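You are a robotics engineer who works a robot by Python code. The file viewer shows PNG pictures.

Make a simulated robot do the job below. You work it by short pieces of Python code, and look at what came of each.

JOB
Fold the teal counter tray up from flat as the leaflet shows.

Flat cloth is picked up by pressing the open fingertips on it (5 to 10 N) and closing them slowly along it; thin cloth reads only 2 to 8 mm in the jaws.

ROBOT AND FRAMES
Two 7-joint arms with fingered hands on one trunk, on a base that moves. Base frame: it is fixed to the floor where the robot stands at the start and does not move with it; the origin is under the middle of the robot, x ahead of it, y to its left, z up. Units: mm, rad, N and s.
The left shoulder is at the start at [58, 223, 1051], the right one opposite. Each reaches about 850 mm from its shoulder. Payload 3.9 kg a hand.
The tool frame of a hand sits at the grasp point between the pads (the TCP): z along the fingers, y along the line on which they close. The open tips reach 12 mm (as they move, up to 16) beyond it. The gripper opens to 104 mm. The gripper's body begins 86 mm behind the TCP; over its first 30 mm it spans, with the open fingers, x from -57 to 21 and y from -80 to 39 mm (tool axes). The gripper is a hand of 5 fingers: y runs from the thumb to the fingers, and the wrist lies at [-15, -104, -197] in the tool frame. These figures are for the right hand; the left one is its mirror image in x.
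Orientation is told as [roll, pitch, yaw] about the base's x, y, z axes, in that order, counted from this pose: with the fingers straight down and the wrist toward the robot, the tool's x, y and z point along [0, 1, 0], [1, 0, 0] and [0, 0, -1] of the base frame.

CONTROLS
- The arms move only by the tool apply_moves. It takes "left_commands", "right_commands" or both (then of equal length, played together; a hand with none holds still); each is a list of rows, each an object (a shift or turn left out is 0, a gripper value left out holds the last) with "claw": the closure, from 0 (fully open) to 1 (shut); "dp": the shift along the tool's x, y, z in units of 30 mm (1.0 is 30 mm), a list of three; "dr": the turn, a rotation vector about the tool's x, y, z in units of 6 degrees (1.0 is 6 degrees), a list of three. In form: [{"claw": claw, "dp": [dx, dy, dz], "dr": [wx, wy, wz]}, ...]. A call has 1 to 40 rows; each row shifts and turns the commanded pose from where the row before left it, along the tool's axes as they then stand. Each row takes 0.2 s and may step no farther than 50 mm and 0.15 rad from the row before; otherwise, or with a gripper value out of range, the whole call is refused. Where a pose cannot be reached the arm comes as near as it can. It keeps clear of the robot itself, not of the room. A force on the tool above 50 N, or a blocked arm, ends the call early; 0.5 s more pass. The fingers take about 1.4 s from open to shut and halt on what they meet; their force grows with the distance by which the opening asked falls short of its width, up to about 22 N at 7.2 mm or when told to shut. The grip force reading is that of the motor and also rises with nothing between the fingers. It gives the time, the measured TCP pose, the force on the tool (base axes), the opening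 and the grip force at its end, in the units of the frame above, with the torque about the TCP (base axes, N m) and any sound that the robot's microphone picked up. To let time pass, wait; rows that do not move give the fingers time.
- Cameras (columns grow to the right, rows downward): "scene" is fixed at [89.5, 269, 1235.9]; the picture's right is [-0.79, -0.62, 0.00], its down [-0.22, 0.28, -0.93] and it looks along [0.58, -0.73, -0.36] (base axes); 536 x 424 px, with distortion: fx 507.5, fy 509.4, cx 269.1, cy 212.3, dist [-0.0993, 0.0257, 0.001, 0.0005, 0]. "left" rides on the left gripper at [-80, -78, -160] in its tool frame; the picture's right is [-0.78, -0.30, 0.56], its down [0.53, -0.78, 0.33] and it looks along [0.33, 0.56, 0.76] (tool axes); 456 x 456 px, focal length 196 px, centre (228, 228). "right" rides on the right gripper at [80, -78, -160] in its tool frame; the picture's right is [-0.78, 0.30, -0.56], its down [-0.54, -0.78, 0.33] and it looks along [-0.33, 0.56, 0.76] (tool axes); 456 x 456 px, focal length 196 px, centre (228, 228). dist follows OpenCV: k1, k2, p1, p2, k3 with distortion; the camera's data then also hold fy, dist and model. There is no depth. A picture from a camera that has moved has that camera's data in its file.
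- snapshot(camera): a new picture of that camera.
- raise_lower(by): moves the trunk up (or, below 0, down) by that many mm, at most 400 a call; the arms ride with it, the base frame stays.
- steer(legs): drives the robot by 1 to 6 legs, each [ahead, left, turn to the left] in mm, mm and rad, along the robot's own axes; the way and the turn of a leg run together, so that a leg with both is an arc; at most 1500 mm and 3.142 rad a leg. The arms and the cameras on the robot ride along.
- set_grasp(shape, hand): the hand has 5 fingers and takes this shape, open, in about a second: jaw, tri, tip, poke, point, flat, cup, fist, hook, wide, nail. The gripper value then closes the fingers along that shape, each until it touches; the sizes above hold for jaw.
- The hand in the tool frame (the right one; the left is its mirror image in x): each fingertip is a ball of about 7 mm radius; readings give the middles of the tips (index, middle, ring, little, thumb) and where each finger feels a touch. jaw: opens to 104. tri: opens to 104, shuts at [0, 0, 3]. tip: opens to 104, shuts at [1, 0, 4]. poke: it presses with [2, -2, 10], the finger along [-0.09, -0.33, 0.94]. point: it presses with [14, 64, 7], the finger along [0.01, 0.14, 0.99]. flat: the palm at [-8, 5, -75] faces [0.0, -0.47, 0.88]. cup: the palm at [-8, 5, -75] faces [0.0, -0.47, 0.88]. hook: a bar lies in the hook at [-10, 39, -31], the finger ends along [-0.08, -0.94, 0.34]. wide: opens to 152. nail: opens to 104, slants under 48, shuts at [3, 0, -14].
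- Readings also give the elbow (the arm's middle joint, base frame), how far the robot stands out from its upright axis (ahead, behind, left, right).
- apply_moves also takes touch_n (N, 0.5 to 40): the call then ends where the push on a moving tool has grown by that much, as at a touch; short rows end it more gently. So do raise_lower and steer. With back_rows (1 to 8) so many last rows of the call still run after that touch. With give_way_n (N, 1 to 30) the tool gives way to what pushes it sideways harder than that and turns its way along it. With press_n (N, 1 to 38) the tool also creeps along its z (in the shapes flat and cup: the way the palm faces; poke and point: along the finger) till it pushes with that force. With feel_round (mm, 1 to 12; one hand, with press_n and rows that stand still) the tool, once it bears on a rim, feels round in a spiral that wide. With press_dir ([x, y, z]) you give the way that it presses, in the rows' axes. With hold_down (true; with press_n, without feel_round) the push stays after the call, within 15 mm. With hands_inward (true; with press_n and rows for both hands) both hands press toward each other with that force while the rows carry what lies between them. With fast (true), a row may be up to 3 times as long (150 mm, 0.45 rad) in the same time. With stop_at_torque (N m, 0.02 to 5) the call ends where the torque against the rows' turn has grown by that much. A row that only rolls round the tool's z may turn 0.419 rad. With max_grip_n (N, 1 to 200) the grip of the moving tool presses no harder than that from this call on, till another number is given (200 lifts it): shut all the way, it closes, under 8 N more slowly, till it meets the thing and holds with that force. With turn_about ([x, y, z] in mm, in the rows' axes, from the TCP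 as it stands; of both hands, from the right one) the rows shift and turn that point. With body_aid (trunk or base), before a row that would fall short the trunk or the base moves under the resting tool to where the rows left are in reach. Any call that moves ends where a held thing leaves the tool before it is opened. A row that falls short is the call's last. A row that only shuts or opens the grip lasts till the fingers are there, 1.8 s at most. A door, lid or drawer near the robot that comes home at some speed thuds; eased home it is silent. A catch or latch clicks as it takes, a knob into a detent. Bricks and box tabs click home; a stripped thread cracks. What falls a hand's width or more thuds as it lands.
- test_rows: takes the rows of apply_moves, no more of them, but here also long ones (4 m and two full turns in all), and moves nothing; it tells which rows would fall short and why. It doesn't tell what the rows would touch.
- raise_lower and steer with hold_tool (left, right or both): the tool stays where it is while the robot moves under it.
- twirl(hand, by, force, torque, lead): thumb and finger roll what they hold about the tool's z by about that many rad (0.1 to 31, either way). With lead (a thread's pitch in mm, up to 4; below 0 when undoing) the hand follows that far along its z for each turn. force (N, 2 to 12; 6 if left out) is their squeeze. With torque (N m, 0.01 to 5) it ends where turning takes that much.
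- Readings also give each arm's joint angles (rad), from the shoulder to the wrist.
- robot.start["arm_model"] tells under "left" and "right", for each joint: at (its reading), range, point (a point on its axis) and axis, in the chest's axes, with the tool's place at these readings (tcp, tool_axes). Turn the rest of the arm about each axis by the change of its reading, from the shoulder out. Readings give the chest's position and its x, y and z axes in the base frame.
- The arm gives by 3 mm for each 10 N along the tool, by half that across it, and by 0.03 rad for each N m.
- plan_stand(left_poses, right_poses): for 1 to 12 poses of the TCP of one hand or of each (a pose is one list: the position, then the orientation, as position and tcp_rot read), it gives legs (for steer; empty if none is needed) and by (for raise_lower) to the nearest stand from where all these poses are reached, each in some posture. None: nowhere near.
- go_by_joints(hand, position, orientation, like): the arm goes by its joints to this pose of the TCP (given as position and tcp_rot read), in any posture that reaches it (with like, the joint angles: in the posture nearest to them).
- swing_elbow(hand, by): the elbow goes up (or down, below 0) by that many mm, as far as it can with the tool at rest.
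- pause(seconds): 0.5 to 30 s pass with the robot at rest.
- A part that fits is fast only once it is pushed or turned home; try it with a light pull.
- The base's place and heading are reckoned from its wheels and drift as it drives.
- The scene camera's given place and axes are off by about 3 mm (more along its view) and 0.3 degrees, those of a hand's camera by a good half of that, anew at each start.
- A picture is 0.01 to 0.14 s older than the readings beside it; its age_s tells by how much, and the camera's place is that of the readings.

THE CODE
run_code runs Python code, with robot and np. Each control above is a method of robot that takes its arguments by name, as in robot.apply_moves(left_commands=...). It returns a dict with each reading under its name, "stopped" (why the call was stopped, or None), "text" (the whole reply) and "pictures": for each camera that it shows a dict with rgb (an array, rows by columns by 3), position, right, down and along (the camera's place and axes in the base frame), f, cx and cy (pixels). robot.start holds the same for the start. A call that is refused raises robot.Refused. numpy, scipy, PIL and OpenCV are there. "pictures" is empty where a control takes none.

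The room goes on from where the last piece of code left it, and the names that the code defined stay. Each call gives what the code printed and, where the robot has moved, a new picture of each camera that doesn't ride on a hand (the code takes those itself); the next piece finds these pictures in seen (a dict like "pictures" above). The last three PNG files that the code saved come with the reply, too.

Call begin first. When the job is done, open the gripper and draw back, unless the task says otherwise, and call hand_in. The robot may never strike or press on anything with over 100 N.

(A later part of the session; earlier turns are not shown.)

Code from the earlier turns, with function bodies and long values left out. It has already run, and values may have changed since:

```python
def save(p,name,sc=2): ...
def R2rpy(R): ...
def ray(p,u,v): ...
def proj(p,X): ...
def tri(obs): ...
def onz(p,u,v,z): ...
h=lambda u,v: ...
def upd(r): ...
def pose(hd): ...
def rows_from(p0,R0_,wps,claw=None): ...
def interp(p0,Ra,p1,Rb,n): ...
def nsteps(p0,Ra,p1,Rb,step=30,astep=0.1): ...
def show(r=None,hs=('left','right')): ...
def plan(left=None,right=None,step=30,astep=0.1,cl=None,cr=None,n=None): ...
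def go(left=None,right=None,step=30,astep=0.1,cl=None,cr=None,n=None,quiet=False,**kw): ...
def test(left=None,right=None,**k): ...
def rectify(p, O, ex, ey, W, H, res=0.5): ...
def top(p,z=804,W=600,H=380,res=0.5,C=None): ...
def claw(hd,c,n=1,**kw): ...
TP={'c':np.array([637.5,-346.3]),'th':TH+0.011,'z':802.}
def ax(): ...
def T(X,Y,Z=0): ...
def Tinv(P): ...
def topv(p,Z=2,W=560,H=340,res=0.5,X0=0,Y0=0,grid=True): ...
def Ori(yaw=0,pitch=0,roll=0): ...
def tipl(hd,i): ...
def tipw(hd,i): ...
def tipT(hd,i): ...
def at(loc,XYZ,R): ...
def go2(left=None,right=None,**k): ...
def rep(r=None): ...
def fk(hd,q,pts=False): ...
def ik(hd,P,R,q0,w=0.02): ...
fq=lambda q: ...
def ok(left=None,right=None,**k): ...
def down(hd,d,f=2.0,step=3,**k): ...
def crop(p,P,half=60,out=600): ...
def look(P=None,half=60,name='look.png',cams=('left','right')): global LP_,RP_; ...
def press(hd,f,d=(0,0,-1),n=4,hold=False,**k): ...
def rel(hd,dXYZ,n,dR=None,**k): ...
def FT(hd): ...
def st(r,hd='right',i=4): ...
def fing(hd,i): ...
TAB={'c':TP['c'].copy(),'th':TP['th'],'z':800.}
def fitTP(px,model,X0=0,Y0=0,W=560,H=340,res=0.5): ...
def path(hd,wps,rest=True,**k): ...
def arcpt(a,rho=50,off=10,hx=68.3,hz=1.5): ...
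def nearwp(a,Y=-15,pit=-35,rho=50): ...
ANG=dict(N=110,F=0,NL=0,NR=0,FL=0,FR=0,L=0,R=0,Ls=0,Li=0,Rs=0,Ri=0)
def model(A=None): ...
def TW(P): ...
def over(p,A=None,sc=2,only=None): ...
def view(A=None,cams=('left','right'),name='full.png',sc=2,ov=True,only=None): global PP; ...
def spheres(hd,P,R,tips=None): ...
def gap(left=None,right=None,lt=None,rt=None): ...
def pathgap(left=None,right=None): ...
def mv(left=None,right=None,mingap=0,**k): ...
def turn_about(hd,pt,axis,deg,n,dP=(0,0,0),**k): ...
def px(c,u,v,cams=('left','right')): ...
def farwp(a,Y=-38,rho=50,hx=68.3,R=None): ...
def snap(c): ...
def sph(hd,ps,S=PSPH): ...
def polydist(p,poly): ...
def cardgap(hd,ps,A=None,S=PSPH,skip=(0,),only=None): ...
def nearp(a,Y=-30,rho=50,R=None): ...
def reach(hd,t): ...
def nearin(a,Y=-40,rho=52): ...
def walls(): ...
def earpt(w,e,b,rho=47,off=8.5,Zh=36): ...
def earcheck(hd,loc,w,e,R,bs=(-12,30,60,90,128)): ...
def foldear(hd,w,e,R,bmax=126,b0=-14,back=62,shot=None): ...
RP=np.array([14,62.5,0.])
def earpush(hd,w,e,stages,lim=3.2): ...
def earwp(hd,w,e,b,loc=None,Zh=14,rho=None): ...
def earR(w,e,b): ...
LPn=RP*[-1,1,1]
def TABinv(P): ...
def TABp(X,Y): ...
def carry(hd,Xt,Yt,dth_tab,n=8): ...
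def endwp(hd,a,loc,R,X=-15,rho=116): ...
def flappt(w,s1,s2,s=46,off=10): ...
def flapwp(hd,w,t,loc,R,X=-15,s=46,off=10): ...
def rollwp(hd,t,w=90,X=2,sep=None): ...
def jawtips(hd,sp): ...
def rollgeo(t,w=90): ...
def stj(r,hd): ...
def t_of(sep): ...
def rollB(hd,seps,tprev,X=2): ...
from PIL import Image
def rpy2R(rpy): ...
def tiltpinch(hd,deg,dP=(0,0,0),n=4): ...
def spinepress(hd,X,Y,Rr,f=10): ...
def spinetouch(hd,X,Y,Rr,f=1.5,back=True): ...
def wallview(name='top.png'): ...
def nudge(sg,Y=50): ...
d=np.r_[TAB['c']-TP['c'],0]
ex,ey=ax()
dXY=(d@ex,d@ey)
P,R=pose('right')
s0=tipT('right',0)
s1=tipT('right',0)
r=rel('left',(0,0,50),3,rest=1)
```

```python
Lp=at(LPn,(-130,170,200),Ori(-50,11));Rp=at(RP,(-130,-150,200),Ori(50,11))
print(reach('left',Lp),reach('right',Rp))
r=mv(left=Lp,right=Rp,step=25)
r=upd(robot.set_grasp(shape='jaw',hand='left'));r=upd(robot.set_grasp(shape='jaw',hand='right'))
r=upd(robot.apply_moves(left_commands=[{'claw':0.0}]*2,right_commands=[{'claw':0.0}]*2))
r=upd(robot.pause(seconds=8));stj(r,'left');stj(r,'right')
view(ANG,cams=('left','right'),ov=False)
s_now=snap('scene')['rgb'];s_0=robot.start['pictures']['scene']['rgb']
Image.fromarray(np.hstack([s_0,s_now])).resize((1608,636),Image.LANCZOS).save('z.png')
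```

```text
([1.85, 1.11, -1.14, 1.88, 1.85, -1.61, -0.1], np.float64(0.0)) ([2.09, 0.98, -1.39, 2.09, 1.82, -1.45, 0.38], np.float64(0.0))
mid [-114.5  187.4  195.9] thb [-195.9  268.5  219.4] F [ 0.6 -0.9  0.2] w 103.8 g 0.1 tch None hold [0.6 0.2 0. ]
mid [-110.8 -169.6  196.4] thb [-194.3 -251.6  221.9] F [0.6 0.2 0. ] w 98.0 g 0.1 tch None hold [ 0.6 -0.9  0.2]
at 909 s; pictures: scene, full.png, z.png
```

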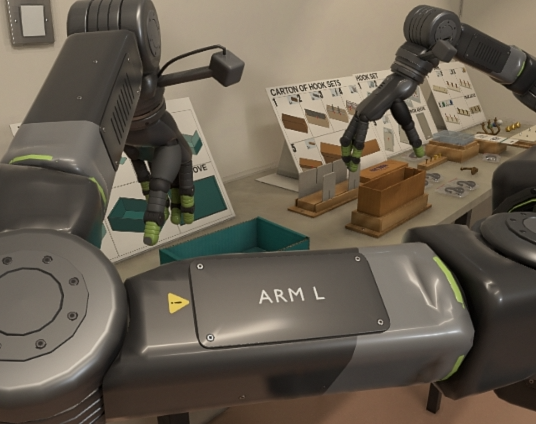

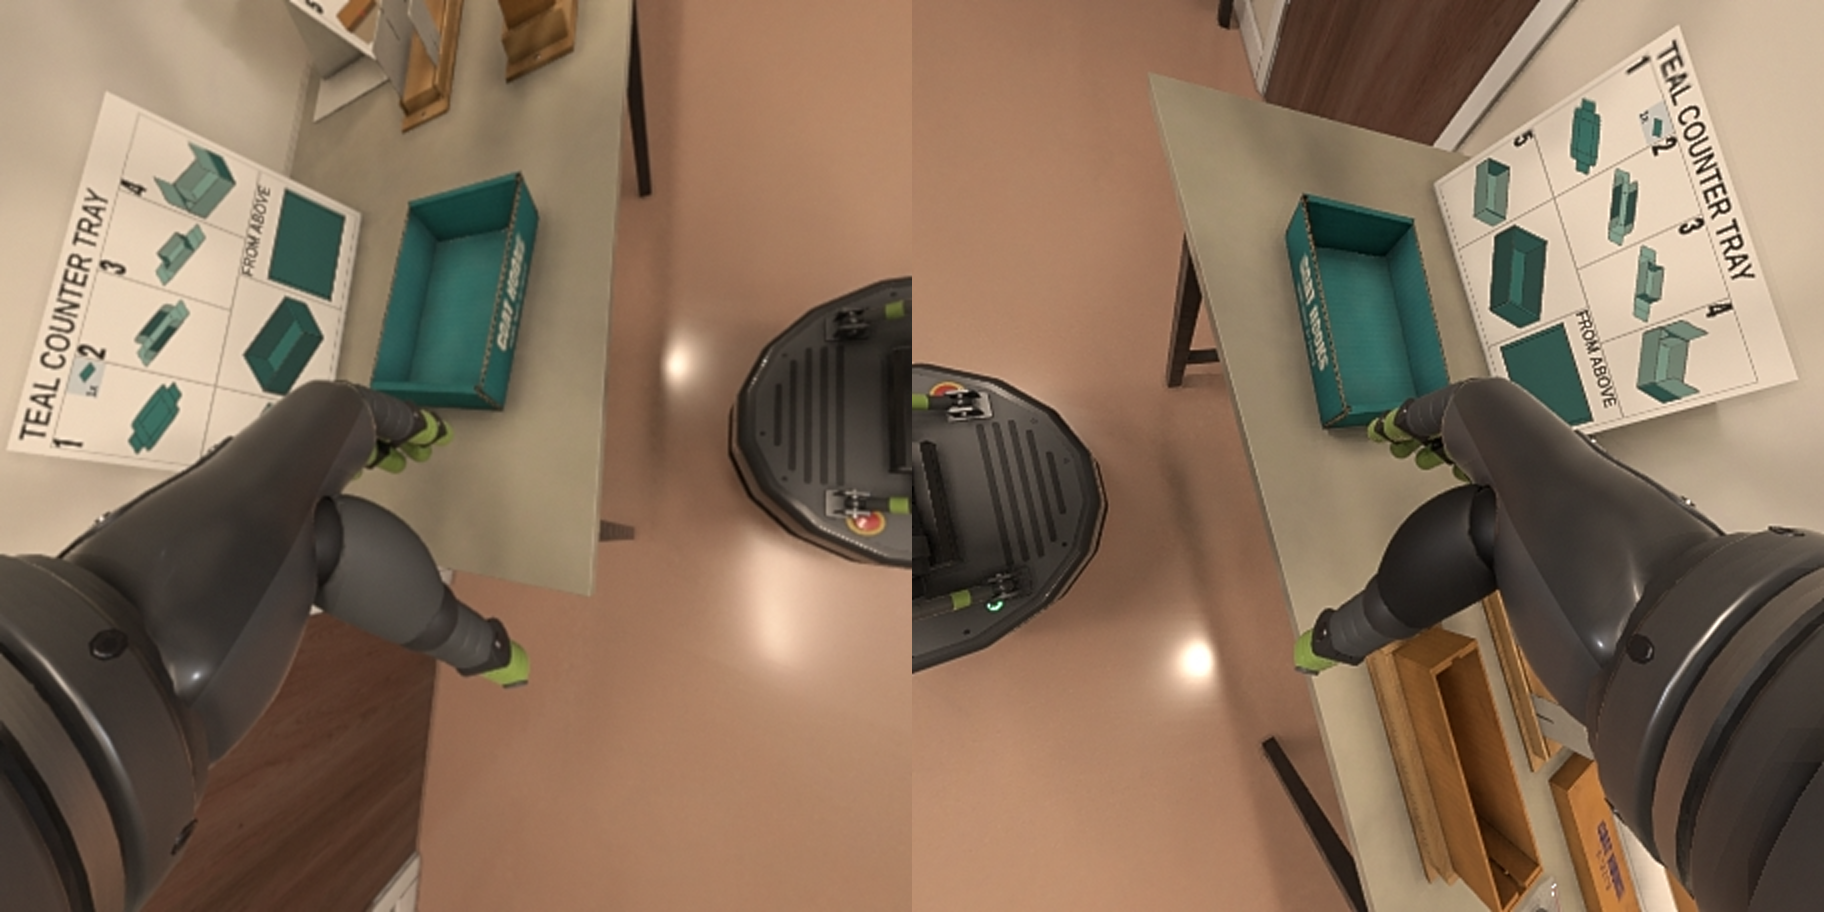

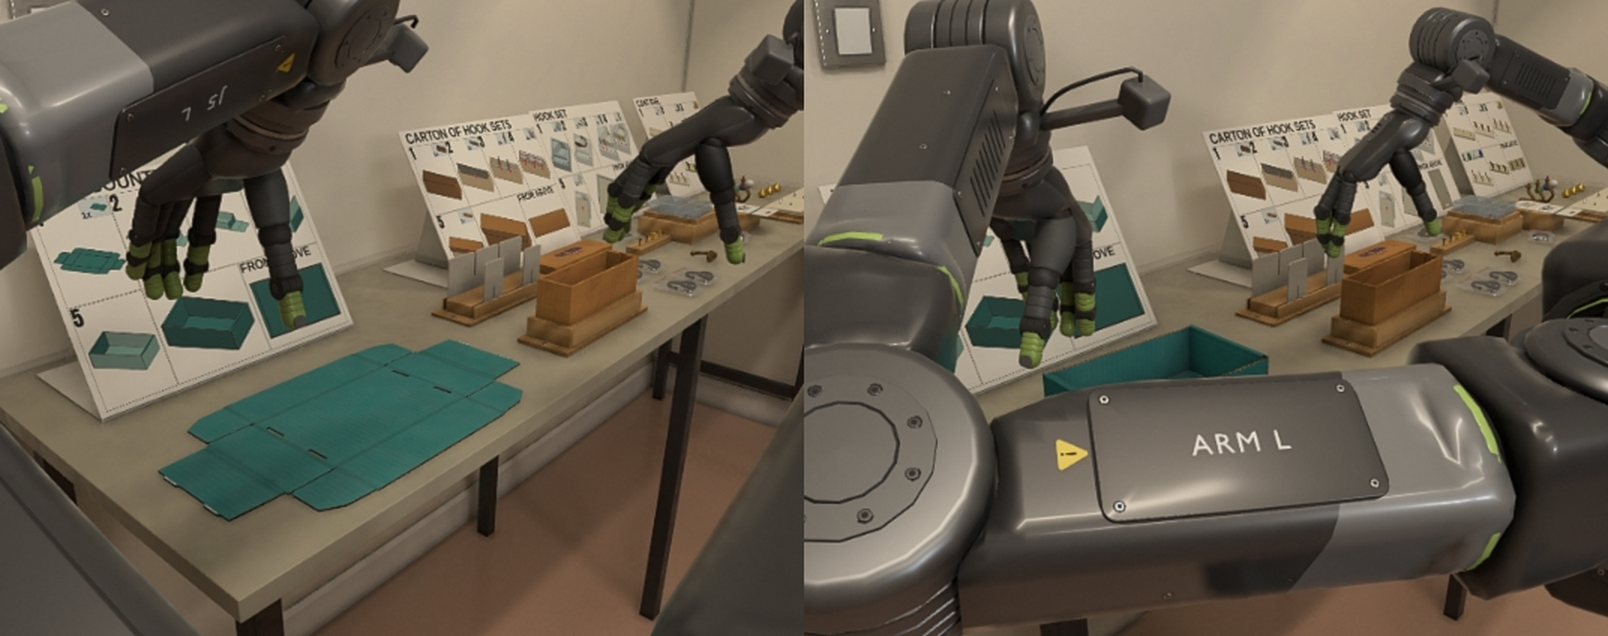

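Request:
hand_in()

```text
Handed in.
```

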